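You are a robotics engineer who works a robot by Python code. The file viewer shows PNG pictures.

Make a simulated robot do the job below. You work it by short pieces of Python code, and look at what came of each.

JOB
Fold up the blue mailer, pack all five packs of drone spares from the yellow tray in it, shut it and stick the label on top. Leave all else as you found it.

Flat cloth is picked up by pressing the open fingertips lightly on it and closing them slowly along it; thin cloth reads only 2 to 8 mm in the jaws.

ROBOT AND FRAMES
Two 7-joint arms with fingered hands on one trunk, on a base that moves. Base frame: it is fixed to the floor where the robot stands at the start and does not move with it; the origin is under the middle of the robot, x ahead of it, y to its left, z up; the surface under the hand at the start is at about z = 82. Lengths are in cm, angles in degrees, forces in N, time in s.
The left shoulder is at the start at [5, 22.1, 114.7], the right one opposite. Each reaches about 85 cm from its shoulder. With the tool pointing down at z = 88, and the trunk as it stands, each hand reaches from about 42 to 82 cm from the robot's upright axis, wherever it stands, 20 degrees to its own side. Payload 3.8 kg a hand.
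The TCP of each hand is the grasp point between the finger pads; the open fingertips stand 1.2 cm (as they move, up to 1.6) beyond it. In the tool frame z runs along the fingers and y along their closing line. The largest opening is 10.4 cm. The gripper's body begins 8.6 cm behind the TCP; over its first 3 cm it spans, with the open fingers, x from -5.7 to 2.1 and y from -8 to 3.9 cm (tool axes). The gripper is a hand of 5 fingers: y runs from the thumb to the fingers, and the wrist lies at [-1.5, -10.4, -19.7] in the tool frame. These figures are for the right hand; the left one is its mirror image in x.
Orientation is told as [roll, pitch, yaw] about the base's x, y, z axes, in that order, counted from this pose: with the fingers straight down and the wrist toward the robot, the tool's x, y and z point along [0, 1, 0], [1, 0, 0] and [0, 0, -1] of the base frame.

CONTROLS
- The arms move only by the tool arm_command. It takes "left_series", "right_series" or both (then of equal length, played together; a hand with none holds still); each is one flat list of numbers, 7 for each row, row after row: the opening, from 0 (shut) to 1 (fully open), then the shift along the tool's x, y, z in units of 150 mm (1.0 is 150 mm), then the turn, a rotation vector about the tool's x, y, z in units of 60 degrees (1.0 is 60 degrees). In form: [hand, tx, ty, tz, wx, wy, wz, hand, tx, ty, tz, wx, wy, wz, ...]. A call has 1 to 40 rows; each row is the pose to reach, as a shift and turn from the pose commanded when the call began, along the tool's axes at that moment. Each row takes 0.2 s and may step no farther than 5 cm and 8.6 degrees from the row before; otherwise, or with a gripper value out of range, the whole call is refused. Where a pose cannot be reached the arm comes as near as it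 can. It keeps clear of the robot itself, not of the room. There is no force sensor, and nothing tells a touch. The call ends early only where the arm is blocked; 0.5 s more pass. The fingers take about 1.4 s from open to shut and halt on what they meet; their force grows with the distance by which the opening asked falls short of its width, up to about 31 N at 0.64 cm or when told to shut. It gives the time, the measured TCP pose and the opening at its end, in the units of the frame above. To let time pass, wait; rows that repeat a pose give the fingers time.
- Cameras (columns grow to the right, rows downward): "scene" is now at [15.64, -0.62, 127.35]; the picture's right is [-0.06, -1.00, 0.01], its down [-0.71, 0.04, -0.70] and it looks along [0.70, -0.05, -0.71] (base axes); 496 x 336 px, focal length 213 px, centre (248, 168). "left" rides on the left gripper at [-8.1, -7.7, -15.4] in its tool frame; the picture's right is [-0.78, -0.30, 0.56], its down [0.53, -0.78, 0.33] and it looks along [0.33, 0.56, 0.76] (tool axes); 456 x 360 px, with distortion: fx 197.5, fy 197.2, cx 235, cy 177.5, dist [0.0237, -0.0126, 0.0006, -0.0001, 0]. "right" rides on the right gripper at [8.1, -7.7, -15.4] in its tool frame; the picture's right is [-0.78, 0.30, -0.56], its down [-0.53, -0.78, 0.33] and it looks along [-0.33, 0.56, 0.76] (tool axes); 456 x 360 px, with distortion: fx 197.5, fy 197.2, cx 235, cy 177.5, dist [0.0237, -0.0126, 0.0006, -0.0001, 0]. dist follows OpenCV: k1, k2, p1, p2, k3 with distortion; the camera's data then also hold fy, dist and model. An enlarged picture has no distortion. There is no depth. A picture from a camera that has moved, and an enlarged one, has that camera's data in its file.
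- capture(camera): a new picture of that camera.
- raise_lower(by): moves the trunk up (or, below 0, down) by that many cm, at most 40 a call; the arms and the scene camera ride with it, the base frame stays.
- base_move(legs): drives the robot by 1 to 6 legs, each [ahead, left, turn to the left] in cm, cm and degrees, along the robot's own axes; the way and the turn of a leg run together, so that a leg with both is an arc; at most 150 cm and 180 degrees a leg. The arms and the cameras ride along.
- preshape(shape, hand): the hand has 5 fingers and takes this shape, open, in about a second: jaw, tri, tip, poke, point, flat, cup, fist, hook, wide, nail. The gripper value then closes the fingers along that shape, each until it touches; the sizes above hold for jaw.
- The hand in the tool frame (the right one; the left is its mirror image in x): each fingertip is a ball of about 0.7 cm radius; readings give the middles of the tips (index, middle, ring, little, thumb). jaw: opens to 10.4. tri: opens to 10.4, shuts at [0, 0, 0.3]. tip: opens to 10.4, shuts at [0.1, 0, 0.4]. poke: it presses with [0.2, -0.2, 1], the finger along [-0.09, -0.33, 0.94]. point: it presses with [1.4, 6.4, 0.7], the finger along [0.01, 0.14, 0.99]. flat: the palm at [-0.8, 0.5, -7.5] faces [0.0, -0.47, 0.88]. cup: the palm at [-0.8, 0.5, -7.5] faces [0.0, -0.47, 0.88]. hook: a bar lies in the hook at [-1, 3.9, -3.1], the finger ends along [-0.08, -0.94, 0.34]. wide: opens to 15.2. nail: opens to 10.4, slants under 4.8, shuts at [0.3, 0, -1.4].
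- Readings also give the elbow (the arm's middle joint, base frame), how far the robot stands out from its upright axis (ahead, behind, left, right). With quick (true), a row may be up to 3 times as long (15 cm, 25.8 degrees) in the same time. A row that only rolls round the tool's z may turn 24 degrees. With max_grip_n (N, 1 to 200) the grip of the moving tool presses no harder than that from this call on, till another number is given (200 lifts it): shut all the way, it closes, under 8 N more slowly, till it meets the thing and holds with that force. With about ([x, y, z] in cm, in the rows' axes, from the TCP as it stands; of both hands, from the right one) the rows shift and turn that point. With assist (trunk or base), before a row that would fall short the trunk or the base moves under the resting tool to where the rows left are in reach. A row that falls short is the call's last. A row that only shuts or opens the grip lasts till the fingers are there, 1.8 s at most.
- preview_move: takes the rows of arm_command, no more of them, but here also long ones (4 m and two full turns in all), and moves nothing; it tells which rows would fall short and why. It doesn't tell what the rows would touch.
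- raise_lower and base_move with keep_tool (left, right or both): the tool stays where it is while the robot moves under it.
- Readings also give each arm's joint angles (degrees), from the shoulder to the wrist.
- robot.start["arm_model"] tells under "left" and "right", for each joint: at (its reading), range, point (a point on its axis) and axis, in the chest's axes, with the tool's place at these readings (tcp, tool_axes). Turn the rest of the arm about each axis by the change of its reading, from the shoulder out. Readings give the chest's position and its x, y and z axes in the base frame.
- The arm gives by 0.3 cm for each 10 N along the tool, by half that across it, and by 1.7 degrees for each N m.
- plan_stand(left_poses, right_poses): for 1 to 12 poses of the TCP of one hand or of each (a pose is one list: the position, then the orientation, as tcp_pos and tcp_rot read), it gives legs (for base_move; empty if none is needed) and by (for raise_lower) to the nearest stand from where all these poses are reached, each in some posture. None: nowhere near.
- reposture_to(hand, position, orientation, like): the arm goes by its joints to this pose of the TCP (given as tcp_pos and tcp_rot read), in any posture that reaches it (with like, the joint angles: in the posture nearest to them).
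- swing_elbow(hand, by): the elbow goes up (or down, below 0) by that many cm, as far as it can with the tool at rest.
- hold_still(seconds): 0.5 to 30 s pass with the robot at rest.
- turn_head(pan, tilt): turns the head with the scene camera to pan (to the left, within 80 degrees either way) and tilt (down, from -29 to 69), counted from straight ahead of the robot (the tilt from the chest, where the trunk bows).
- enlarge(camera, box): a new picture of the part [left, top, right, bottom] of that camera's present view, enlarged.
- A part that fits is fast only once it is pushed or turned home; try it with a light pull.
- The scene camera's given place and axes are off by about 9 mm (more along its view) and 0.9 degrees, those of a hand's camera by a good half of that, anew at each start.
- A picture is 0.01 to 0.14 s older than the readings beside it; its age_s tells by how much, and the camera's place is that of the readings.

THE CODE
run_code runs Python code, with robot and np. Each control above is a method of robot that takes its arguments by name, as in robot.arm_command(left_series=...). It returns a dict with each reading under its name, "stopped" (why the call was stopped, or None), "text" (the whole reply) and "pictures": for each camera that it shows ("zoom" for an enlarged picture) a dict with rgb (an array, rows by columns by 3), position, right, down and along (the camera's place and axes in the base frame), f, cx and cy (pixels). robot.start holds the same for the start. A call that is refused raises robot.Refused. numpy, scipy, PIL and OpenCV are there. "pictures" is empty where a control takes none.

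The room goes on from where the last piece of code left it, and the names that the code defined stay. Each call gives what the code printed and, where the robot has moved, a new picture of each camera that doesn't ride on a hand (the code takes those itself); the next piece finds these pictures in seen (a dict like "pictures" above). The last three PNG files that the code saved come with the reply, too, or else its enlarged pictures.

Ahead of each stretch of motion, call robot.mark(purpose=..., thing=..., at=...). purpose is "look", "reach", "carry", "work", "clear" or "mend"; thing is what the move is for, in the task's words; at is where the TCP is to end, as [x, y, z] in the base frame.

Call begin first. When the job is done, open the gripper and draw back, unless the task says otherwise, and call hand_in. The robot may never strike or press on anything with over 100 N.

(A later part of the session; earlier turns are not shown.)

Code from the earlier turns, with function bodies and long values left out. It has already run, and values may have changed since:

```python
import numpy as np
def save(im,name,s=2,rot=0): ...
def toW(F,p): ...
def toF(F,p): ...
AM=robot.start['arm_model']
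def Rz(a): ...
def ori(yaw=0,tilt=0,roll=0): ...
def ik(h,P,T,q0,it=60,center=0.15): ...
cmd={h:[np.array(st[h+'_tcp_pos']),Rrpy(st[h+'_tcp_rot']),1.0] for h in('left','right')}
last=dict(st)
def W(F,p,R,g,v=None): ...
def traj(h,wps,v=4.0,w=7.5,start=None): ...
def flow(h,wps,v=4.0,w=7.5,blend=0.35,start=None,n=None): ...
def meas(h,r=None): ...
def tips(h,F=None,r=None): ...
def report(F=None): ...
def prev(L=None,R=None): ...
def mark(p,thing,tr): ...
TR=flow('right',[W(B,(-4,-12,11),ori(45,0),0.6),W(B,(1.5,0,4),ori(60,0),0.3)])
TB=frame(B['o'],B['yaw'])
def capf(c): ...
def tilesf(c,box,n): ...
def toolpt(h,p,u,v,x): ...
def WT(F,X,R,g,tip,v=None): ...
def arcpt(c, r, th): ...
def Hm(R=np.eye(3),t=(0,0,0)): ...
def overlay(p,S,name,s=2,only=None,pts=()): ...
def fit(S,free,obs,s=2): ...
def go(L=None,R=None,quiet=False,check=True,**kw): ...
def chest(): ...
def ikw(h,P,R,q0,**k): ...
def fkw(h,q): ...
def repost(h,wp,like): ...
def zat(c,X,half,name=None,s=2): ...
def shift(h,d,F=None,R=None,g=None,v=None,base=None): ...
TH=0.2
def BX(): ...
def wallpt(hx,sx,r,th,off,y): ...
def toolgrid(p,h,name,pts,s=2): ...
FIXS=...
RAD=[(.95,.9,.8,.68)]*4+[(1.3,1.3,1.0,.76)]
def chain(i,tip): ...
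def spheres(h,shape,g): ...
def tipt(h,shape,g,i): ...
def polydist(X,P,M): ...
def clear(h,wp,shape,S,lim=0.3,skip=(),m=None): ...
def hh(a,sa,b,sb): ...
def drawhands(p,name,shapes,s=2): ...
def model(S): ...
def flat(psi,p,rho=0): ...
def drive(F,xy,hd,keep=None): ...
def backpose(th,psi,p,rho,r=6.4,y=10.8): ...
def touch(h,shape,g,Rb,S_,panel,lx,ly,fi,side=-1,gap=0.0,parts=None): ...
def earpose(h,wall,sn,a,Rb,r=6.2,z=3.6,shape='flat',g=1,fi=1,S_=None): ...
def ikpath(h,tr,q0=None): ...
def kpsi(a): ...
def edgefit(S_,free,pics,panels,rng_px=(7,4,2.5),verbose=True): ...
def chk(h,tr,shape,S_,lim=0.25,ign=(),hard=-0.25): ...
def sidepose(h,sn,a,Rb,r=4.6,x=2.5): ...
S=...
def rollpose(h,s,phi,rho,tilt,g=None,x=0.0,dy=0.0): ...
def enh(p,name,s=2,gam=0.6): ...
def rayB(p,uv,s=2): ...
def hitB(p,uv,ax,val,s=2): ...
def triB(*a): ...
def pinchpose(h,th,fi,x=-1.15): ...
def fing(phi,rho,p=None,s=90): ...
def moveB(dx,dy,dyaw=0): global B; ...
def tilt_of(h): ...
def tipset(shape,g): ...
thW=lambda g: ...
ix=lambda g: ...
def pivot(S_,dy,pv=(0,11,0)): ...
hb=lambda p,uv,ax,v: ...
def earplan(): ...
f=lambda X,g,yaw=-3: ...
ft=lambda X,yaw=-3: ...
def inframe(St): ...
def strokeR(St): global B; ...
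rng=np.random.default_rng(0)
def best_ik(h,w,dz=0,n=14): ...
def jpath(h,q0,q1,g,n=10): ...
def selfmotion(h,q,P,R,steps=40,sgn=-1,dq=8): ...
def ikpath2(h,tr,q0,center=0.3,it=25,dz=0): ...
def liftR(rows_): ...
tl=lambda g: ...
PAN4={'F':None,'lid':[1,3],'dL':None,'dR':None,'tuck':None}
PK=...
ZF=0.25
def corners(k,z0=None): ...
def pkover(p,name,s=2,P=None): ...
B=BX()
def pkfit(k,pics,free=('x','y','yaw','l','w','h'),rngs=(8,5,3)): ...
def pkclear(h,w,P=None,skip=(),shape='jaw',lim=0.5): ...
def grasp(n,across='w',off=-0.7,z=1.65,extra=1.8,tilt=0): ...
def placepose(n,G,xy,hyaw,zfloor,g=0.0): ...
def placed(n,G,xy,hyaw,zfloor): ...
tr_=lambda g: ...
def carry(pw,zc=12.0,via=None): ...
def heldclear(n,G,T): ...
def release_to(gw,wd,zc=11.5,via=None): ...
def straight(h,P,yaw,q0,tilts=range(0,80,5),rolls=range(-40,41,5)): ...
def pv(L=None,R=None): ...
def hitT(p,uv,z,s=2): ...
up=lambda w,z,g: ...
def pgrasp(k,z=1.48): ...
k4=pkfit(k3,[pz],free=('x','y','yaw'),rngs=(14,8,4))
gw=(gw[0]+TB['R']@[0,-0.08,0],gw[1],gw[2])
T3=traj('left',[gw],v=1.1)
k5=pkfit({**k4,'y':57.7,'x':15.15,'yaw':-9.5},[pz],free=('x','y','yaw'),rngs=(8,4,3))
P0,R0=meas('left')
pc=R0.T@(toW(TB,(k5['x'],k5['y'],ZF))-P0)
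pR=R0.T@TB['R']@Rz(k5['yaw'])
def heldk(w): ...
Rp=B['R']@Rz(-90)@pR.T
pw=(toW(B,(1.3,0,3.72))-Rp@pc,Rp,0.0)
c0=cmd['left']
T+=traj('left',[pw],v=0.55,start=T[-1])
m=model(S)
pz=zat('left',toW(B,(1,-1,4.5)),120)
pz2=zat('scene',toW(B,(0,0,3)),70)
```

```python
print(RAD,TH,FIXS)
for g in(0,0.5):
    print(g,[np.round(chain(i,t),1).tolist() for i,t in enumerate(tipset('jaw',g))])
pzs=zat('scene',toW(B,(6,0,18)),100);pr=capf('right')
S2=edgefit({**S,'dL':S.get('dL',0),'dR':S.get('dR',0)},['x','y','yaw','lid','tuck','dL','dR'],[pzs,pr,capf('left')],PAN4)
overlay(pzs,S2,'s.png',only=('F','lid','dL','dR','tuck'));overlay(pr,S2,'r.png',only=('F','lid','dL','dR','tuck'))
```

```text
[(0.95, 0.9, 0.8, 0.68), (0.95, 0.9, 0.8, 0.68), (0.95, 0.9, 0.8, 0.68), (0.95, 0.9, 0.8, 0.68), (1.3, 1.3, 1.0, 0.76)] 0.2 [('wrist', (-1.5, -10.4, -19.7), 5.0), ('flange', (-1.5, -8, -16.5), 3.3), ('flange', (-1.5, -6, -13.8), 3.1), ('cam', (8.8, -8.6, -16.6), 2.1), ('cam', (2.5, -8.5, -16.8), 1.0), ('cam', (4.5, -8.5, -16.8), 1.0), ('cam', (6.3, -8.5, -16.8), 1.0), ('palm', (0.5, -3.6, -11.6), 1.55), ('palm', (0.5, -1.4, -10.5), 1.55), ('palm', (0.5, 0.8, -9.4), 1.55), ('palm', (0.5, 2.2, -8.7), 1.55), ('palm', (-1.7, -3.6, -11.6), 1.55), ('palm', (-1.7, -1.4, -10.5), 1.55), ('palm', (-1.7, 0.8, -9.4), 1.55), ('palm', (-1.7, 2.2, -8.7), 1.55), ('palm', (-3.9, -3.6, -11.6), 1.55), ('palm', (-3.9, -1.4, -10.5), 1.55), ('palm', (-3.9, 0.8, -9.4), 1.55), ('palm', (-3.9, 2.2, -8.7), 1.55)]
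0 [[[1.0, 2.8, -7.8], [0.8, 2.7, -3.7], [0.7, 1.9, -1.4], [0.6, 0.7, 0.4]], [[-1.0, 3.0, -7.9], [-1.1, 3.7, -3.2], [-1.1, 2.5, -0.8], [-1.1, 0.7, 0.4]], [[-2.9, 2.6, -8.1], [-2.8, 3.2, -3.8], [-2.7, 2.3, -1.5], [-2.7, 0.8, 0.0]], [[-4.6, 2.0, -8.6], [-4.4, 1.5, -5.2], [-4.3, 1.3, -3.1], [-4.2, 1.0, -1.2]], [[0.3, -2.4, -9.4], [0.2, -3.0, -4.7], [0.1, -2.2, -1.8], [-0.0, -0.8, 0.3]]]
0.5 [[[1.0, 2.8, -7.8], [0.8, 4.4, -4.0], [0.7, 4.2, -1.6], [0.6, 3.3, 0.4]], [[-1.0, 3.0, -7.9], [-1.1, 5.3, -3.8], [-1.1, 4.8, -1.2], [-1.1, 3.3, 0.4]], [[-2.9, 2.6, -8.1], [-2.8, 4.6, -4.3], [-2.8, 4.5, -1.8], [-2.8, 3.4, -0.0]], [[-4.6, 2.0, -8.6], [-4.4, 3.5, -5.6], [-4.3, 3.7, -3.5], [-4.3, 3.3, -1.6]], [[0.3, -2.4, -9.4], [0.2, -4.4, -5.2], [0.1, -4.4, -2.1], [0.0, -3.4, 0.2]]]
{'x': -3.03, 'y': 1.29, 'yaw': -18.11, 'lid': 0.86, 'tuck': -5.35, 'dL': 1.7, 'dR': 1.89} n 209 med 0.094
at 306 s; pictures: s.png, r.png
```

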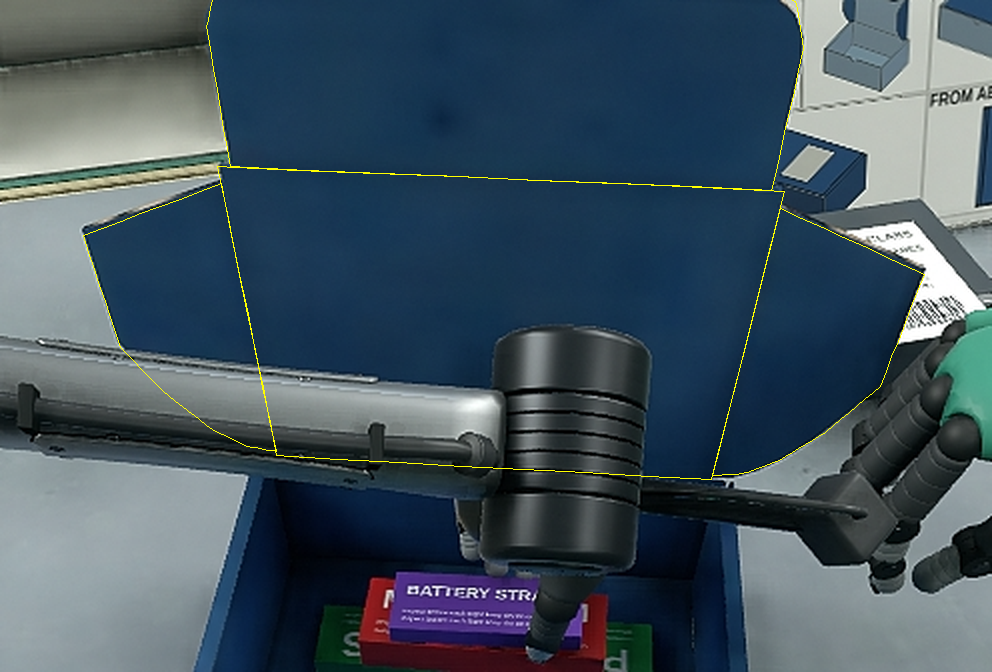

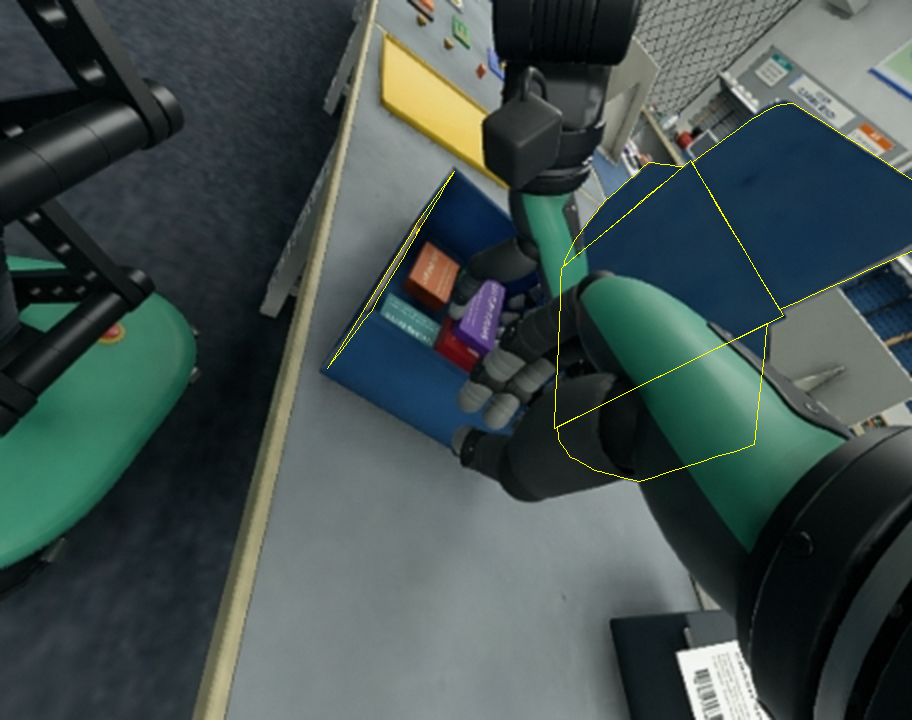

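```python
S.update(x=-3.25,y=1.2,yaw=-17.95,lid=0.0,tuck=0.0,dL=0.0,dR=0.0);B=BX()
def lidpt(S_,panel,lx,ly,lz=0.):
    M=model(S_)[panel][1];return toF(B,toW(TB,M[:3,3]+M[:3,:3]@[lx,ly,lz]))
def tuckpose(phi,tau,tilt,g=0.0,y=1.0,d=5.6):
    X=lidpt({**S,'lid':phi,'tuck':tau},'tuck',d,y);return WT(B,X,ori(0,tilt),g,(0,0,0.35))
c0=cmd['left'];g1=4.9/10.4
st=(c0[0]+B['R']@[-0.1,0,-0.1],c0[1],g1)
T1=[(w[0],w[1],g1) for w in traj('left',[st],v=0.05)]
pp=tuckpose(0,0,25,g1)
T2=flow('left',[(st[0]+B['R']@[-0.3,0,7],st[1],g1),W(B,(0.5,0,26),ori(0,18),g1),W(B,(3.5,1,32.6),ori(0,25),g1),(pp[0]+B['R']@[-0.3,0,2.4],pp[1],g1),pp],v=3.5,w=7,blend=0.25,start=st)
chk('left',T1+T2,'jaw',S,lim=0.9,hard=-9)
taus=np.linspace(0,102,18)[1:]
TF=[tuckpose(min(10,t*0.25),t,25+(t/102)*63) for t in taus]
for w,t in list(zip(TF,taus))[::4]: print(round(t),toF(B,w[0]).round(1),clear('left',(w[0],w[1],0.04),'jaw',{**S,'lid':min(10,t*.25),'tuck':t},lim=0.3))
print(len(T1+T2+TF),pv((T1+T2+TF)[::-1][::2][::-1]) if 0 else prev(T1+T2+TF)['text'][:50])
print(ikpath2('left',(T2+TF)[::3],last['left_joint angles']))
pin=WT(B,(-1.4,-12.42,8.1+0.76),ori(90,12),0.0,tipt('right','jaw',0,4))
TR=flow('right',[(pin[0]+[0,0,2.0],pin[1],0.0),(pin[0]+[0,0,0.3],pin[1],0.0)],v=2)
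chk('right',TR,'jaw',S,lim=0.6,hard=-9)
print([hh(w,'jaw',pin,'jaw')[0] for w in (T1+T2+TF)[::2]])
```

```text
left 15 rows; close: [(0, (0.7, 'middle1', 'lid+')), (1, (0.7, 'middle1', 'lid+')), (2, (0.7, 'middle1', 'lid+')), (3, (0.8, 'middle1', 'lid+'))]
6 [ 7.3  1.  29.8] [(-0.2, 'littleT', 'tuck-'), (0.0, 'ringT', 'tuck-'), (0.1, 'indexT', 'tuck-'), (0.1, 'middleT', 'tuck-'), (0.1, 'thumbT', 'tuck+'), (0.2, 'index2', 'tuck-')]
30 [ 2.9  1.  28.5] [(0.1, 'indexT', 'tuck-'), (0.1, 'middleT', 'tuck-'), (0.1, 'thumbT', 'tuck+'), (0.2, 'littleT', 'tuck-'), (0.2, 'ringT', 'tuck-')]
54 [ 0.5  1.  26.4] [(0.1, 'indexT', 'tuck-'), (0.1, 'middleT', 'tuck-'), (0.1, 'thumbT', 'tuck+'), (0.3, 'ringT', 'tuck-')]
78 [-0.2  1.  24.1] [(0.1, 'indexT', 'tuck-'), (0.1, 'middleT', 'tuck-'), (0.1, 'thumbT', 'tuck+'), (0.3, 'ringT', 'tuck-')]
102 [ 0.2  1.  21.7] [(0.0, 'indexT', 'tuck-'), (0.0, 'middleT', 'tuck-'), (0.0, 'thumbT', 'tuck+'), (0.2, 'thumb2', 'tuck+'), (0.3, 'ringT', 'tuck-')]
Traceback (most recent call last):
  File "code180", line 16, in <module>
    print(len(T1+T2+TF),pv((T1+T2+TF)[::-1][::2][::-1]) if 0 else prev(T1+T2+TF)['text'][:50])
                                                                  ~~~~^^^^^^^^^^
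  File "code11", line 69, in prev
    a={h+'_series':rows(h,[t[i] for i in idx]) for h,t in(('left',L),('right',R)) if t}
                   ~~~~^^^^^^^^^^^^^^^^^^^^^^^
  File "code11", line 36, in rows
    for P,R,g in tr: o+=[float(np.clip(g,0,1))]+list(R0_.T@(P-P0)/15)+list(np.degrees(Rot.from_matrix(R0_.T@R).as_rotvec())/60)
        ^^^^^
ValueError: too many values to unpack (expected 3)
at 306 s; pictures: none, as the robot has not moved
```

```python
TF=[w[:3] for w in TF]
prev(T1+T2+TF)
print(ikpath2('left',(T2+TF)[::3],last['left_joint angles']))
pin=WT(B,(-1.4,-12.42,8.1+0.76),ori(90,12),0.0,tipt('right','jaw',0,4))[:3]
TR=flow('right',[(pin[0]+[0,0,2.0],pin[1],0.0),(pin[0]+[0,0,0.3],pin[1],0.0)],v=2)
chk('right',TR,'jaw',S,lim=0.6,hard=-9)
print([hh(w,'jaw',pin,'jaw')[0] for w in (T1+T2+TF)[::2]])
print(AM['left']['range'],AM['right']['range'])
```

```text
PREVIEW 32 rows: every row is in reach
left fingertips at the last pose, as now bent (base frame): [[57.1, -18.8, 106.0], [58.1, -17.4, 105.9], [58.6, -15.7, 105.6], [58.6, -13.9, 105.5], [57.2, -18.1, 101.0]]
[(0.0, 31, [79, 22, -92, 106, 36, -84, 79]), (0.0, 30, [96, 25, -94, 114, 47, -85, 84]), (0.0, 19, [107, 33, -92, 125, 46, -86, 90]), (0.0, 26, [109, 34, -86, 118, 44, -84, 82]), (0.0, 25, [100, 34, -85, 119, 32, -84, 82]), (0.0, 14, [87, 35, -80, 130, 10, -91, 82]), (0.0, 7, [45, 27, -60, 137, -27, -85, 59]), (0.0, 9, [21, 22, -52, 135, -53, -64, 57]), (0.0, 14, [13, 24, -53, 130, -77, -54, 75]), (0.0, 24, [19, 28, -60, 120, -95, -60, 96])]
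right 6 rows; close: [(5, (0.3, 'thumbT', 'iR+'))]
[2.3, 2.3, 3.4, 5.4, 8.4, 12.2, 15.3, 13.8, 14.3, 13.6, 12.9, 12.0, 11.3, 10.7, 10.2, 9.7]
[[-66.0, 170.0], [-23.0, 147.0], [-147.0, 147.0], [2.0, 144.0], [-164.0, 164.0], [-115.0, 115.0], [-172.0, 172.0]] [[-66.0, 170.0], [-23.0, 147.0], [-147.0, 147.0], [2.0, 144.0], [-164.0, 164.0], [-115.0, 115.0], [-172.0, 172.0]]
at 306 s; pictures: scene
```

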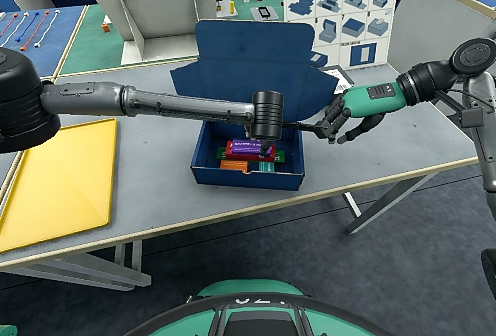

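```python
x,y,hd=last['robot x, y, heading'];print(toF(B,(x,y,0)).round(1),hd-B['yaw'],toF(B,chest()[0]).round(1),(B['R'].T@chest()[1]).round(2))
def ikat(h,tr,q0,xy,hdg,dz=0,center=0.3):
    x,y,h0=last['robot x, y, heading'];c,Cm=chest();Rr=Rz(B['yaw']+hdg-h0);t=toW(B,(xy[0],xy[1],0))
    c=np.array([t[0],t[1],dz])+Rr@(c-[x,y,0]);Cm=Rr@Cm;q=np.array(q0,float);o=[]
    for w in tr:
        q,e,mg,_=ik(h,Cm.T@(w[0]-c),Cm.T@w[1],q,it=25,center=center);o.append((round(float(e),1),round(mg),q.round().astype(int).tolist()))
    return o
def fl0(h,X,tilt,yaw=35):
    s=1 if h=='left' else -1;return W(B,(X[0],s*X[1],X[2]),ori(-s*yaw,tilt),0.0)[:3]
for xy,hdg in[((-45.9,-3.7),4.85),((-53,-2),2),((-56,-1),0)]:
    print(xy)
    o=ikat('left',(T2+TF)[::2],last['left_joint angles'],xy,hdg);print(' tuck',min(k[1] for k in o),o[-1])
    for h in('left','right'):
        w0=TF[-1] if h=='left' else pin
        tr=traj(h,[fl0(h,(0,22,20),75),fl0(h,(9.8,18,18),75),fl0(h,(3.5,12.5,18),75),fl0(h,(-3.5,12.5,11.3),55)],v=4,w=12,start=w0)
        o2=ikat(h,tr,o[-1][2] if h=='left' else last['right_joint angles'],xy,hdg);print(' ',h,[k[1] for k in o2],o2[-6],o2[-1])
```

```text
[-46.   -3.8 -82.1] 4.75 [-46.2  -4.   37. ] [[ 0.99 -0.08  0.1 ]
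 [ 0.08  1.    0.01]
 [-0.1   0.    0.99]]
(-45.9, -3.7)
 tuck 7 (0.0, 28, [23, 29, -64, 116, -98, -65, 101])
  left [22, 19, 18, 20, 6, 0, 0, 0, 0, 0, 1, 6, 9, 13, 17] (1.8, 0, [73, 66, -102, 103, -105, -52, 172]) (0.0, 17, [38, 79, -75, 127, -96, -31, 153])
  right [31, 26, 23, 20, 19, 18, 18, 23, 25, 25, 25, 24, 23, 18, 14, 10] (0.0, 25, [-3, 2, 11, 113, 110, -38, -93]) (0.0, 10, [-27, 27, -3, 134, 86, -11, -65])
(-53, -2)
 tuck 20 (0.0, 39, [30, 25, -62, 105, -94, -64, 104])
  left [34, 30, 29, 23, 6, 0, 0, 0, 0, 0, 0, 3, 7, 12, 20] (3.1, 0, [77, 57, -105, 90, -101, -52, 172]) (0.0, 20, [42, 71, -71, 117, -91, -26, 152])
  right [43, 46, 42, 38, 35, 34, 27, 27, 26, 25, 25, 25, 25, 30, 27, 23] (0.0, 25, [14, 2, 10, 96, 108, -41, -94]) (0.0, 23, [-9, 27, -7, 121, 82, -16, -56])
(-56, -1)
 tuck 25 (0.0, 44, [33, 23, -61, 100, -93, -64, 106])
  left [38, 35, 33, 23, 6, 0, 0, 0, 0, 0, 0, 2, 7, 12, 21] (3.6, 0, [78, 55, -105, 85, -100, -52, 172]) (0.0, 21, [41, 68, -68, 113, -90, -24, 151])
  right [41, 46, 49, 46, 40, 34, 28, 27, 26, 24, 24, 24, 24, 30, 35, 30] (0.0, 24, [22, 1, 10, 86, 108, -44, -96]) (0.0, 30, [-1, 24, -8, 114, 84, -21, -59])
at 306 s; pictures: none, as the robot has not moved
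```

```python
def bestat(h,w,xy,hdg,n=24,dz=0):
    lo,hi=np.array(AM[h]['range']).T;o=[]
    for k in range(n):
        r=ikat(h,[w]*3,lo+(hi-lo)*rng.uniform(.15,.85,7),xy,hdg,dz)[-1]
        if r[0]<0.3:o.append(r[1:])
    o.sort(key=lambda x:-x[0]);u=[]
    for x in o:
        if all(np.abs(np.array(x[1])-y[1]).max()>40 for y in u):u.append(x)
    return u[:4]
ST=((-54,-2),2)
for nm,w in[('pp',pp),('TF',TF[-1]),('f0',fl0('left',(9.8,18,18),75)),('f1',fl0('left',(3.5,12.5,18),75)),('f2',fl0('left',(-3.5,12.5,11.3),55)),('ins',W(B,(-9,0,11),ori(0,70),0)),('press',W(B,(-5,0,9.2),ori(0,30),0))]:
    print(nm,bestat('left',w,*ST))
print('R f0',bestat('right',fl0('right',(9.8,18,18),75),*ST))
```

```text
pp [(38, [94, 26, -77, 97, 33, -77, 69]), (31, [118, 26, -105, 97, -133, 65, -96])]
TF [(41, [32, 24, -63, 103, -93, -64, 105]), (39, [19, 16, -48, 103, 73, 50, -72])]
f0 [(63, [39, 47, -47, 81, 31, 34, 27]), (51, [25, 28, -14, 81, -24, 33, 62]), (25, [25, 2, 14, 81, 107, -51, -95])]
f1 [(45, [43, 57, -64, 99, 65, 37, -5]), (45, [17, 39, -26, 99, 13, 23, 30]), (25, [11, 2, 6, 99, 109, -41, -93]), (7, [22, 45, -35, 99, -147, -25, -165])]
f2 [(29, [-4, 20, -2, 115, 89, -29, -65]), (29, [3, 48, -21, 115, -23, 5, 66]), (29, [9, 57, -31, 115, 57, 8, -8]), (19, [42, 69, -71, 115, -92, -25, 153])]
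ins [(32, [11, 25, -61, 112, -92, -62, 96]), (32, [-2, 16, -48, 112, 76, 49, -82])]
press [(24, [17, 13, -46, 120, -31, -71, 48]), (15, [17, 13, -46, 120, 149, 71, -132]), (4, [115, 12, -135, 120, -160, 80, -46])]
R f0 [(57, [36, 50, -46, 87, 43, 32, 13]), (57, [23, 35, -21, 87, -1, 26, 43]), (25, [20, 2, 13, 87, 108, -45, -95]), (8, [33, 48, -42, 87, -142, -31, -164])]
at 306 s; pictures: none, as the robot has not moved
```

```python
T2=flow('left',[(st[0]+B['R']@[-0.3,0,7],st[1],g1),W(B,(1.5,0,26),ori(0,18),g1),W(B,(5.0,1,32.6),ori(0,25),g1)],v=3.5,w=7,blend=0.25,start=st)
chk('left',T1+T2,'jaw',S,lim=0.9,hard=0.3)
TR=flow('right',[(pin[0]+[0,0,2.0],pin[1],0.0)],v=2)
mark('clear','purple pack',T2[:4]);go(T1+T2[:4],quiet=True)
mark('reach','tuck of the lid',[pp]);go(T2[4:],TR)
drive(B,(-54,-2),2,keep='both');report(B)
pzs=zat('scene',toW(B,(3,0,16)),110);pr=capf('right');pl=capf('left')
overlay(pzs,S,'s.png',only=('F','lid','dL','dR','tuck','pR','pL'));overlay(pr,S,'r.png',only=('F','lid','dL','dR','tuck','pR'));overlay(pl,S,'l.png',only=('F','lid','dL','dR','tuck','pR','pL'))
```

```text
left 13 rows; close: [(0, (0.7, 'middle1', 'lid+')), (1, (0.7, 'middle1', 'lid+')), (2, (0.7, 'middle1', 'lid+')), (3, (0.8, 'middle1', 'lid+')), (10, (0.8, 'middle2', 'tuck+'))]
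left tcp [ 1.68  0.6  32.64] off [-0.13 -0.01  0.04] 0.3deg w 4.81 q [108, 34, -85, 120, 43, -86, 82]
right tcp [-8.02 -9.68 11.24] off [ 0.17 -0.18 -0.08] 0.2deg w 0.01 q [28, 29, -13, 108, 80, -91, -50]
drive [-7.9  2.3  0. ] -2.8 None [-53.8  -1.8] 1.8 []
left tcp [ 4.9   0.9  32.65] off [-0.1  -0.1   0.05] 0.3deg w 4.81 q [108, 30, -88, 104, 43, -78, 77]
right tcp [ -1.23 -11.83  11.29] off [ 0.17 -0.13 -0.03] 0.2deg w 0.01 q [45, 23, -19, 84, 79, -94, -60]
at 313 s; pictures: scene, s.png, r.png, l.png
```

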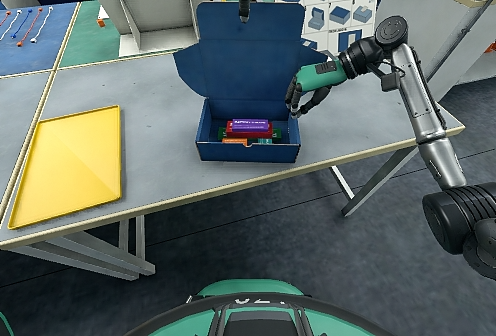

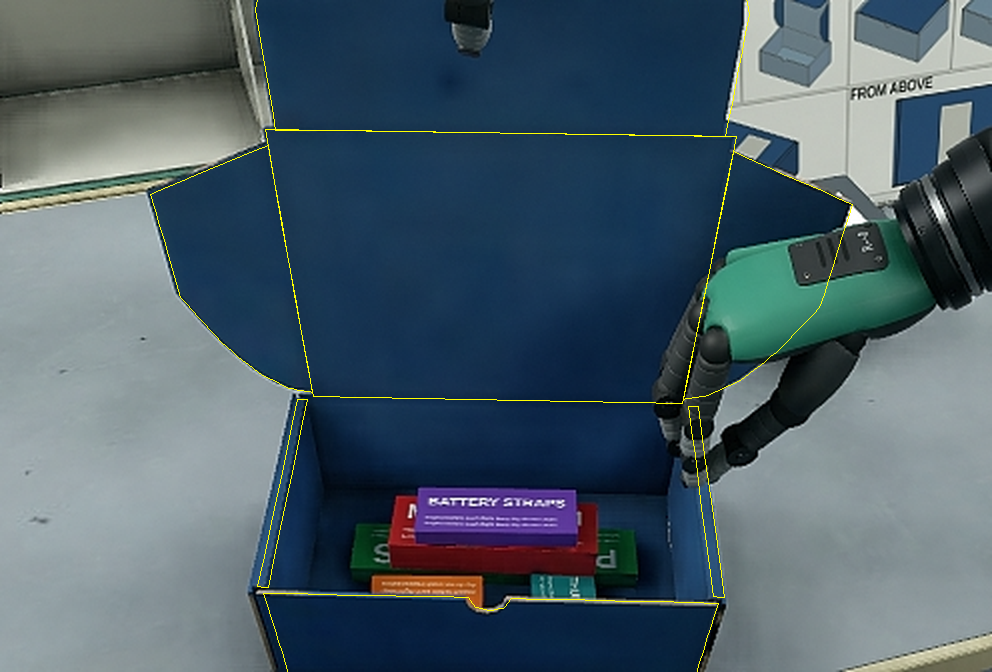

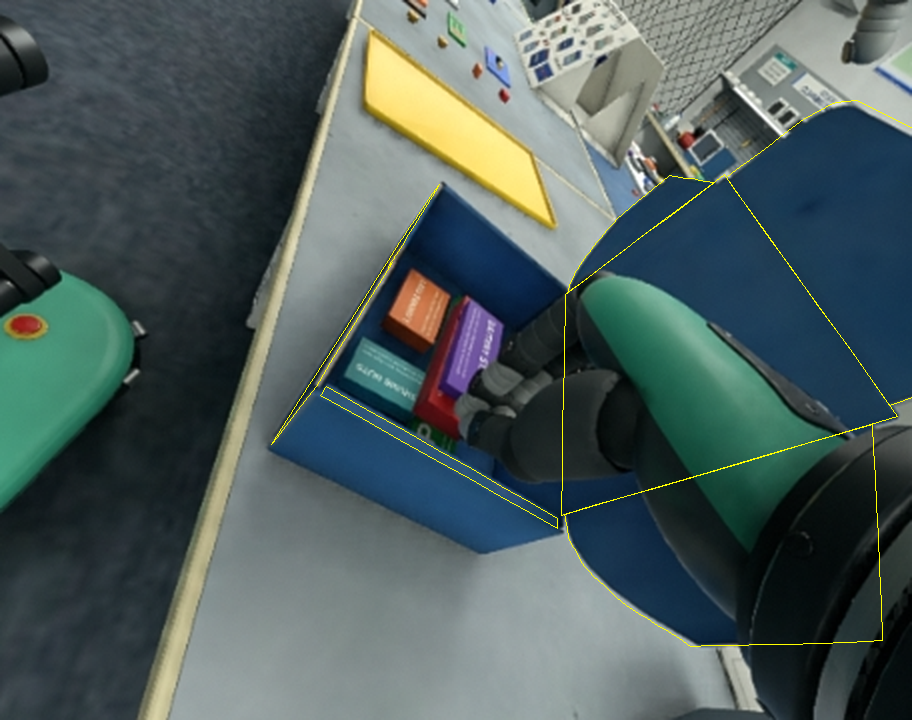

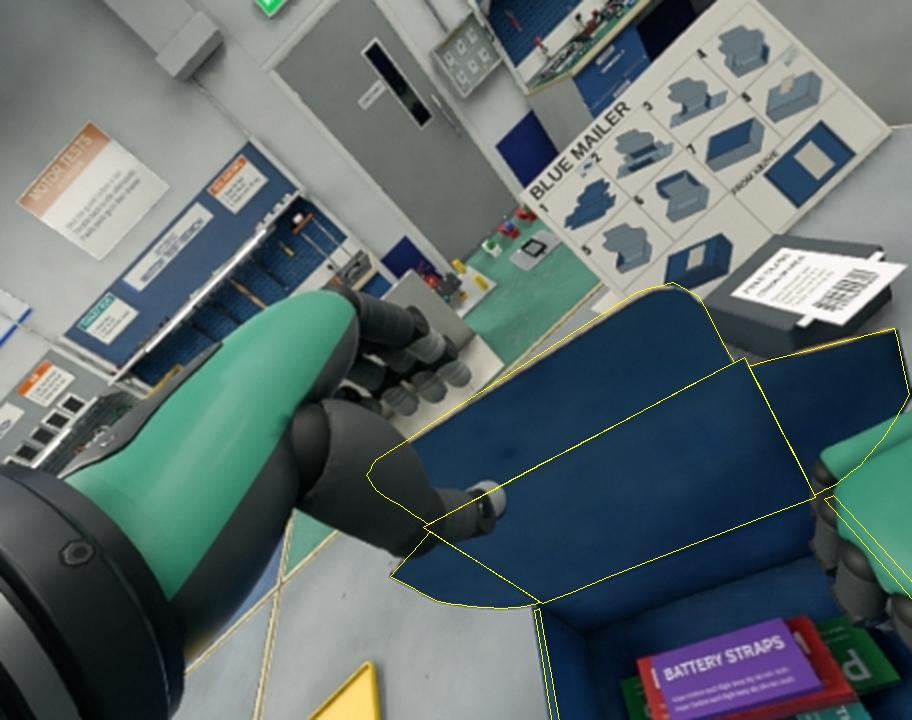

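```python
zl=zat('left',toW(B,(8,-5,20)),150);zr=zat('right',toW(B,(0,-8,8)),170)
S2=edgefit(S,['x','y','yaw','lid','tuck','dL','dR'],[pzs,pr,pl,zl],PAN4,rng_px=(5,3,2))
S3=edgefit(S,['x','y','yaw','lid','tuck','dL','dR'],[pr,pl,zl,zr],PAN4,rng_px=(5,3,2))
for s_ in(S2,S3):print(lidpt(s_,'tuck',5.6,1).round(2),lidpt(s_,'tuck',7.35,1).round(2),lidpt(s_,'dL',6.75,-11).round(2),lidpt(s_,'dR',6.75,11).round(2),lidpt(s_,'pR',0.3,0).round(2))
overlay(zl,S3,'l.png',only=('F','lid','dL','dR','tuck','pR','pL'));overlay(zr,S3,'r.png',only=('F','lid','dL','dR','tuck','pR'))
print(tips('left',B).round(2),tips('right',B).round(2))
```

```text
{'x': -2.9, 'y': 1.21, 'yaw': -18.29, 'lid': 0.49, 'tuck': 4.64, 'dL': 4.44, 'dR': 4.01} n 346 med 0.112
{'x': -2.87, 'y': 1.2, 'yaw': -18.52, 'lid': 0.94, 'tuck': 3.5, 'dL': 4.53, 'dR': 2.63} n 351 med 0.089
[ 8.32  1.07 29.48] [ 8.19  1.07 31.23] [ 8.29 18.58 18.85] [  8.13 -18.44  18.85] [  0.26 -12.3    8.  ]
[ 8.3   1.04 29.49] [ 8.19  1.04 31.23] [ 8.3  18.55 18.85] [  8.16 -18.48  18.85] [  0.24 -12.3    8.  ]
[[ 7.96  0.2  33.62]
 [ 8.02  1.91 33.56]
 [ 7.9   3.7  33.97]
 [ 7.42  5.06 35.2 ]
 [ 2.02  0.9  31.03]] [[ -1.73 -11.25  10.97]
 [ -0.29 -11.65  11.03]
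 [  1.55 -11.37  11.3 ]
 [  3.07 -11.56  12.55]
 [ -1.14 -11.97  10.99]]
at 313 s; pictures: l.png, r.png
```

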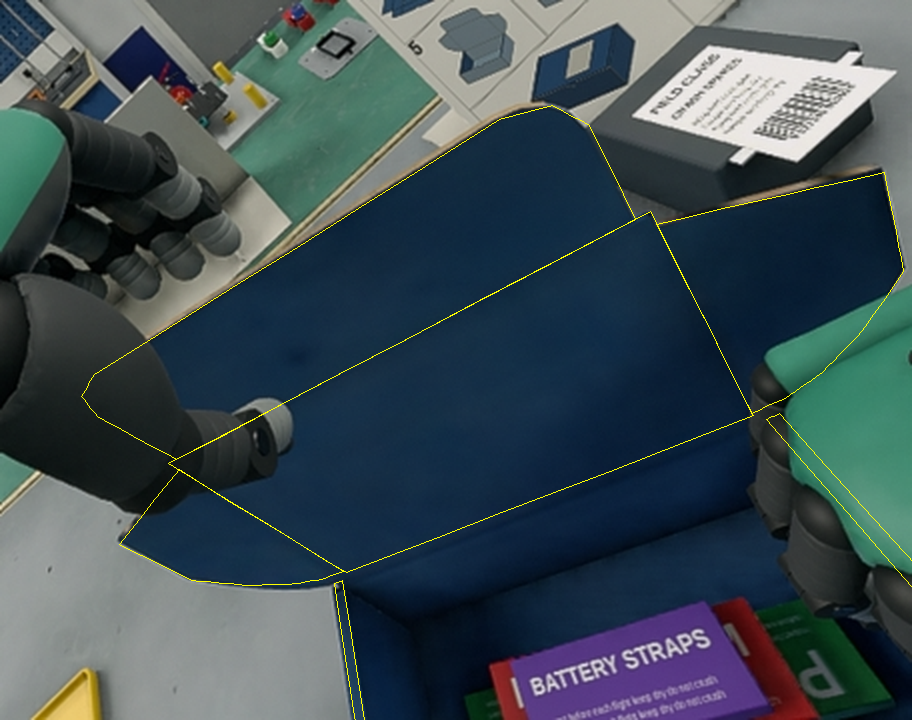

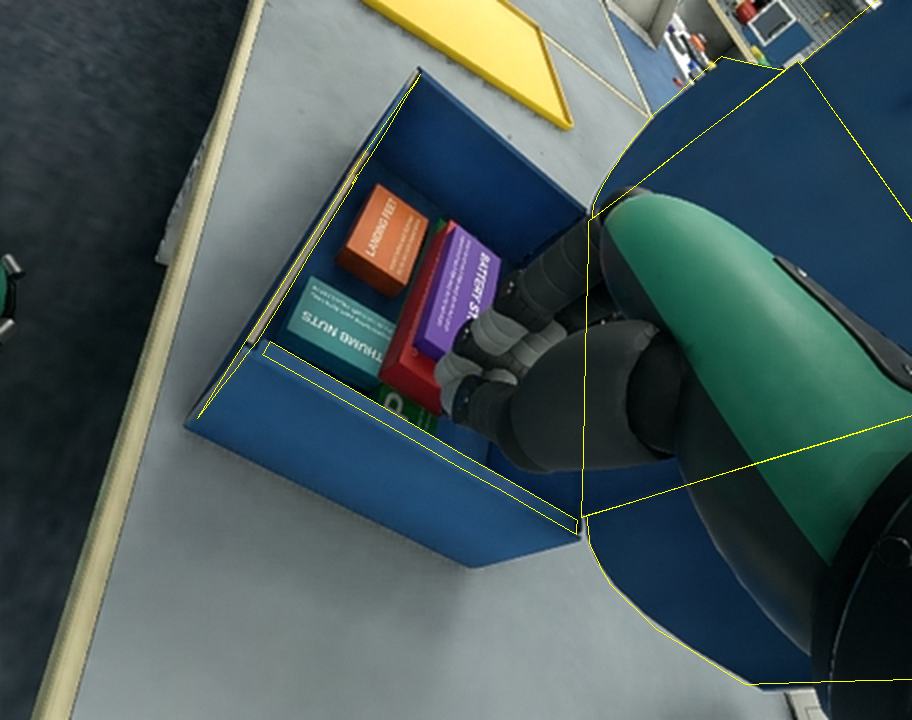

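```python
S.update(x=-2.95,y=1.2,yaw=-18.3,lid=0.5,tuck=3.8,dL=4.0,dR=3.3);B=BX()
pp=tuckpose(0.5,3.8,25,g1)[:3]
TL=flow('left',[(pp[0]+B['R']@[-0.2,0,2.3],pp[1],g1),(pp[0],pp[1],0.3)],v=1.6,blend=0.25)
chk('left',TL,'jaw',S,lim=0.5,hard=0.1)
th=tips('right',B)[4];d=np.array([-1.4,-12.5,8.86-0.5])-th
TR=flow('right',[shift('right',d*[1,1,0.4],B),shift('right',d,B)],v=0.8,blend=0.1)
mark('reach','tuck of the lid',TL)
go(TL+[(pp[0],pp[1],0.0)]*3,TR)
report(B);print(tips('left',B).round(2),tips('right',B).round(2))
zl=zat('left',cmd['left'][0],90);save(zl['rgb'],'l.png');zr=zat('right',cmd['right'][0],90);save(zr['rgb'],'r.png')
```

```text
left 5 rows; close: []
left tcp [ 4.63 -0.34 29.84] off [-0.25 -0.01  0.03] 0.8deg w 0.02 q [105, 28, -89, 98, 40, -73, 75]
right tcp [ -8.32 -10.08   9.11] off [ 0.05 -0.18  0.42] 0.2deg w 0.01 q [43, 24, -19, 82, 79, -92, -63]
left tcp [ 7.69  0.91 29.84] off [-0.23 -0.09  0.03] 0.8deg w 0.02 q [105, 28, -89, 98, 40, -73, 75]
right tcp [ -1.55 -12.39   9.11] off [ 0.11 -0.16  0.42] 0.2deg w 0.01 q [43, 24, -19, 82, 79, -92, -63]
[[ 8.05  0.35 29.65]
 [ 8.18  2.02 29.72]
 [ 8.16  3.76 29.93]
 [ 7.87  5.23 31.13]
 [ 6.91  0.95 29.03]] [[ -2.28 -11.8    8.77]
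 [ -0.52 -12.05   8.9 ]
 [  1.22 -11.91   9.13]
 [  2.74 -12.1   10.39]
 [ -1.56 -12.43   8.98]]
at 317 s; pictures: scene, l.png, r.png
```

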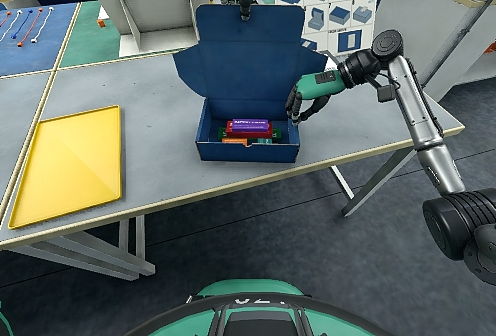

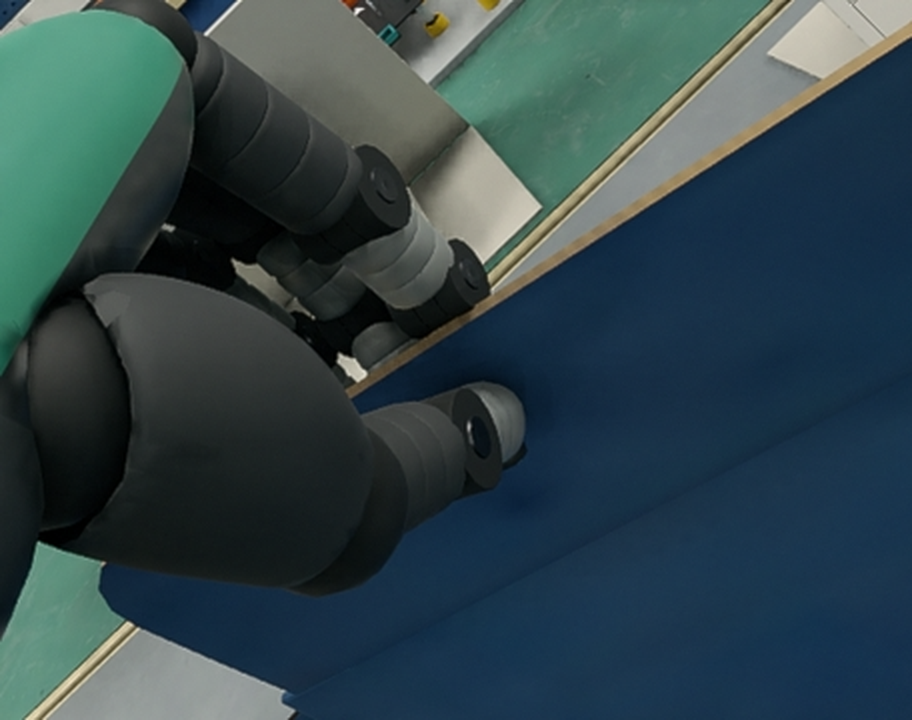

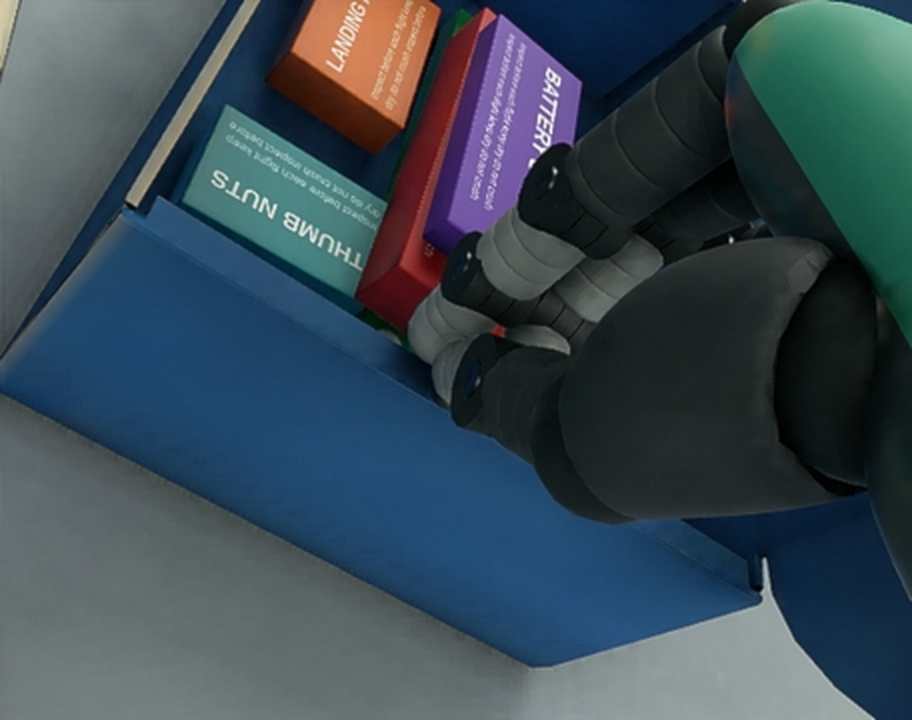

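```python
taus=np.linspace(4,100,20)[1:]
wps=[tuckpose(min(9,0.5+(t-4)*0.25),t,25+((t-4)/96)*61,d=5.5)[:3] for t in taus]
TF=flow('left',wps,v=1.0,w=4,blend=0.1)
print(len(TF));mark('work','tuck of the lid',TF);go(TF)
report(B);print(tips('left',B).round(2))
pzs=zat('scene',toW(B,(3,0,16)),110);pr=capf('right');pl=capf('left')
S2=edgefit({**S,'lid':9,'tuck':100},['x','y','yaw','lid','tuck','dL','dR'],[pzs,pr,pl],PAN4,rng_px=(6,3,2))
overlay(pzs,S2,'s.png',only=('F','lid','dL','dR','tuck'));overlay(pr,S2,'r.png',only=('F','lid','dL','dR','tuck'));overlay(pl,S2,'l.png',only=('F','lid','dL','dR','tuck'))
```

```text
18
left tcp [-2.38  2.12 22.25] off [-0.17  0.12  0.2 ] 0.5deg w 0.13 q [83, 26, -117, 105, -54, -100, 115]
right tcp [-8.42 -9.97  9.06] off [-0.05 -0.08  0.37] 0.2deg w 0.01 q [43, 23, -19, 82, 78, -92, -63]
left tcp [ 0.26  1.06 22.25] off [-0.2   0.06  0.2 ] 0.5deg w 0.13 q [83, 26, -117, 105, -54, -100, 115]
right tcp [ -1.69 -12.33   9.06] off [-0.03 -0.09  0.37] 0.2deg w 0.01 q [43, 23, -19, 82, 78, -92, -63]
[[ 0.7   0.49 22.63]
 [ 0.44  2.12 22.78]
 [ 0.32  3.78 22.57]
 [-0.92  5.25 22.74]
 [ 0.38  0.97 21.25]]
{'x': -2.92, 'y': 1.31, 'yaw': -18.35, 'lid': 9.11, 'tuck': 100.06, 'dL': 3.88, 'dR': 2.55} n 375 med 0.113
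at 321 s; pictures: scene, s.png, r.png, l.png
```

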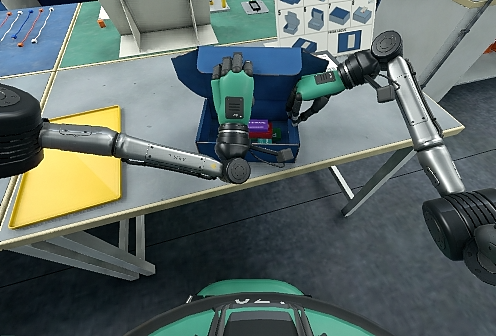

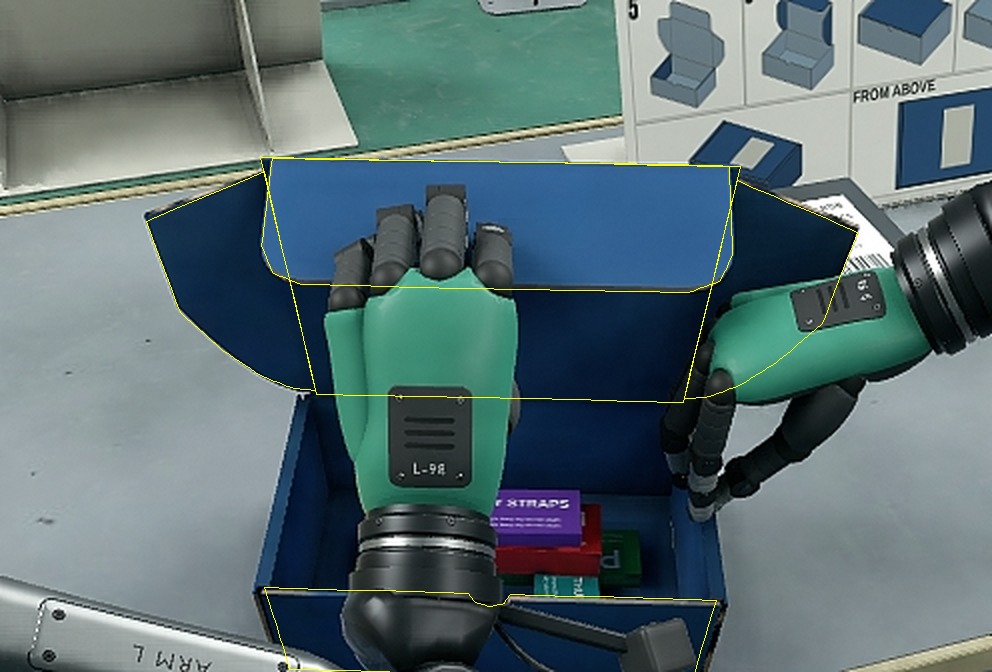

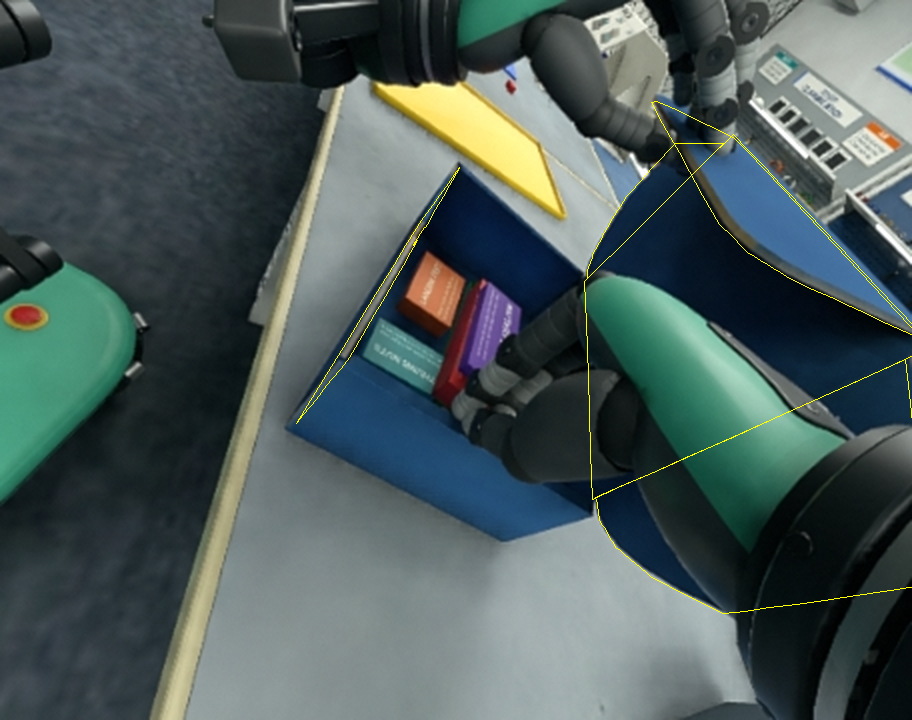

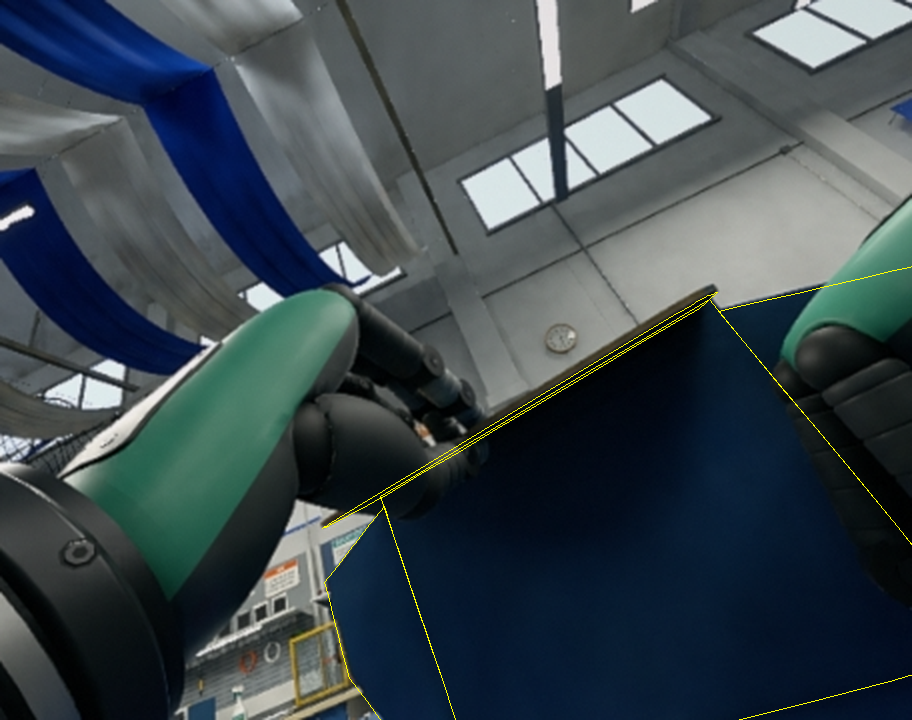

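```python
S.update(x=-2.93,y=1.27,yaw=-18.33,lid=0.5,tuck=62,dL=3.9,dR=2.9);B=BX()
GF=0.06
def flappose(h,phi,th,tilt=75,yaw=35,u=10.3,c=1.8,ff=0.0,back=0.0,out=0.0):
    """index finger's side on the flap's edge, later its tip on the flap's face"""
    s=1 if h=='left' else -1;R=ori(-s*yaw,tilt);hd=Rz(-s*yaw)@[1,0,0];nr=s*(Rz(-s*yaw)@[0,1,0])
    S_={**S,'lid':phi,'dL':th,'dR':th};pn='dL' if s>0 else 'dR';ts=90-yaw-5
    if th<=ts:
        X=lidpt(S_,pn,6.75,-s*u)+hd*c+nr*(0.78+0.16*(1-th/ts)+0.16)
    else:
        r=6.75-c-0.68*np.radians(th-ts);X=lidpt(S_,pn,r,-s*u,-0.78)
    X=X+np.array([0,-s*ff,0])-hd*back+nr*out
    return WT(B,X,R,GF,tipt(h,'jaw',GF,0))[:3]
for ph,th,tl in[(0.5,3.5,75),(4,20,75),(5,49.9,75),(5,50.1,75),(5,75,75),(5,96,75),(25,96,66),(50,96,55)]:
    w=flappose('left',ph,th,tl);print(ph,th,toF(B,w[0]).round(2),clear('left',w,'jaw',{**S,'lid':ph,'dL':th,'dR':th},lim=0.6))
# release of the tuck
gq=0.3
A=flow('left',[tuckpose(6,85,76,d=5.5)[:3],tuckpose(2,68,62,0.0,d=5.5)[:3]],v=1.3,w=6,blend=0.1)
A+=[(A[-1][0],A[-1][1],gq)]
Lw=[shift('left',(-4.2,1,1.6),B,base=A[-1],g=gq)[:3],W(B,(-4,15,24),ori(-22,66),GF)[:3],flappose('left',0.5,3.5,back=6,out=2.6),flappose('left',0.5,3.5,out=0.7)]
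TL=flow('left',Lw,v=3,w=6,blend=0.3,start=A[-1])
Rw=[shift('right',(0,-0.5,2.5),B,g=GF)[:3],W(B,(-1,-20,15),ori(65,45),GF)[:3],flappose('right',0.5,3.5,back=5,out=2.6),flappose('right',0.5,3.5,out=0.7)]
TR=flow('right',Rw,v=3,w=6,blend=0.3,n=len(TL))
chk('left',TL,'jaw',S,lim=0.6,hard=-9);chk('right',TR,'jaw',S,lim=0.6,hard=-9)
def stroke(h): return [flappose(h,5,t) for t in(20,50,75,96)]+[flappose(h,25,96,66),flappose(h,50,96,55)]
print(pv(A+TL+stroke('left')));print(pv(None,TR+stroke('right')))
print(ikpath2('left',A+TL[::2]+stroke('left'),last['left_joint angles'],center=0.1))
print(ikpath2('right',TR[::2]+stroke('right'),last['right_joint angles'],center=0.1))
```

```text
0.5 3.5 [ 9.88 19.24 17.28] [(0.2, 'index1', 'dL-'), (0.2, 'index2', 'dL-')]
4 20 [ 7.32 18.8  17.13] [(0.2, 'index1', 'dL-'), (0.2, 'index2', 'dL-'), (0.5, 'thumb2', 'dL-')]
5 49.9 [ 4.25 16.73 16.87] [(0.1, 'index1', 'dL-'), (0.1, 'index2', 'dL-'), (0.3, 'indexT', 'dL-'), (0.4, 'thumb2', 'dL-')]
5 50.1 [ 4.09 16.41 17.01] [(-0.2, 'index1', 'dL-'), (-0.2, 'index2', 'dL-'), (-0.0, 'indexT', 'dL-'), (0.1, 'thumb2', 'dL-'), (0.4, 'thumbT', 'dL-')]
5 75 [ 3.1  14.6  16.93] [(0.0, 'indexT', 'dL-'), (0.2, 'index2', 'dL-')]
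5 96 [ 2.93 12.96 16.92] [(0.0, 'indexT', 'dL-'), (0.4, 'index2', 'dL-')]
25 96 [-0.26 13.03 14.66] [(0.0, 'indexT', 'dL-'), (0.3, 'index2', 'dL-')]
50 96 [-2.79 13.1  10.6 ] [(0.0, 'indexT', 'dL-'), (0.1, 'index2', 'dL-'), (0.5, 'index1', 'dL-')]
left 15 rows; close: [(0, (0.5, 'indexT', 'tuck-'))]
right 18 rows; close: [(0, (0.4, 'thumbT', 'pR-'))]
every row is in reach
every row is in reach
[(0.0, 38, [52, 31, -82, 106, -73, -77, 103]), (0.0, 34, [43, 29, -69, 110, -72, -67, 95]), (0.0, 31, [38, 27, -61, 113, -65, -62, 85]), (0.0, 28, [35, 24, -55, 116, -56, -59, 75]), (0.0, 27, [35, 21, -51, 117, -48, -60, 66]), (0.0, 27, [35, 19, -49, 117, -45, -60, 63]), (0.0, 27, [34, 19, -48, 117, -45, -59, 62]), (0.0, 25, [33, 19, -48, 119, -45, -60, 61]), (0.0, 13, [26, 28, -43, 131, -40, -56, 60]), (0.0, 10, [15, 44, -30, 134, -36, -37, 72]), (0.0, 14, [0, 47, -11, 130, -40, -11, 83]), (0.0, 29, [2, 36, -3, 115, -41, 12, 81]), (0.0, 48, [11, 31, -1, 96, -37, 30, 76]), (0.0, 50, [23, 27, -5, 79, -33, 41, 70]), (0.0, 48, [27, 25, -9, 75, -33, 39, 68]), (0.0, 50, [20, 27, -9, 84, -30, 35, 66]), (0.0, 50, [14, 27, -9, 93, -29, 32, 64]), (0.0, 47, [11, 27, -10, 97, -28, 29, 62]), (0.0, 46, [11, 26, -12, 98, -27, 27, 60]), (0.0, 37, [6, 36, -15, 107, -27, 17, 65]), (0.0, 32, [5, 48, -21, 112, -26, 8, 69])]
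[(0.0, 33, [49, 34, -33, 83, 91, -82, -62]), (0.0, 39, [44, 40, -29, 87, 99, -76, -61]), (0.0, 44, [34, 41, -18, 91, 103, -71, -63]), (0.0, 47, [24, 37, -5, 94, 104, -68, -64]), (0.0, 48, [18, 29, 5, 95, 103, -67, -66]), (0.0, 44, [17, 21, 12, 95, 101, -63, -71]), (0.0, 36, [16, 13, 17, 93, 102, -59, -78]), (0.0, 29, [17, 6, 20, 90, 105, -55, -87]), (0.0, 25, [22, 2, 17, 85, 107, -49, -95]), (0.0, 25, [15, 2, 14, 92, 108, -46, -95]), (0.0, 24, [9, 1, 11, 99, 109, -42, -95]), (0.0, 24, [6, 1, 8, 102, 110, -39, -96]), (0.0, 24, [6, 1, 5, 103, 110, -37, -97]), (0.0, 32, [-1, 9, 1, 112, 100, -29, -83]), (0.0, 27, [-6, 22, -5, 117, 83, -20, -60])]
at 321 s; pictures: scene
```

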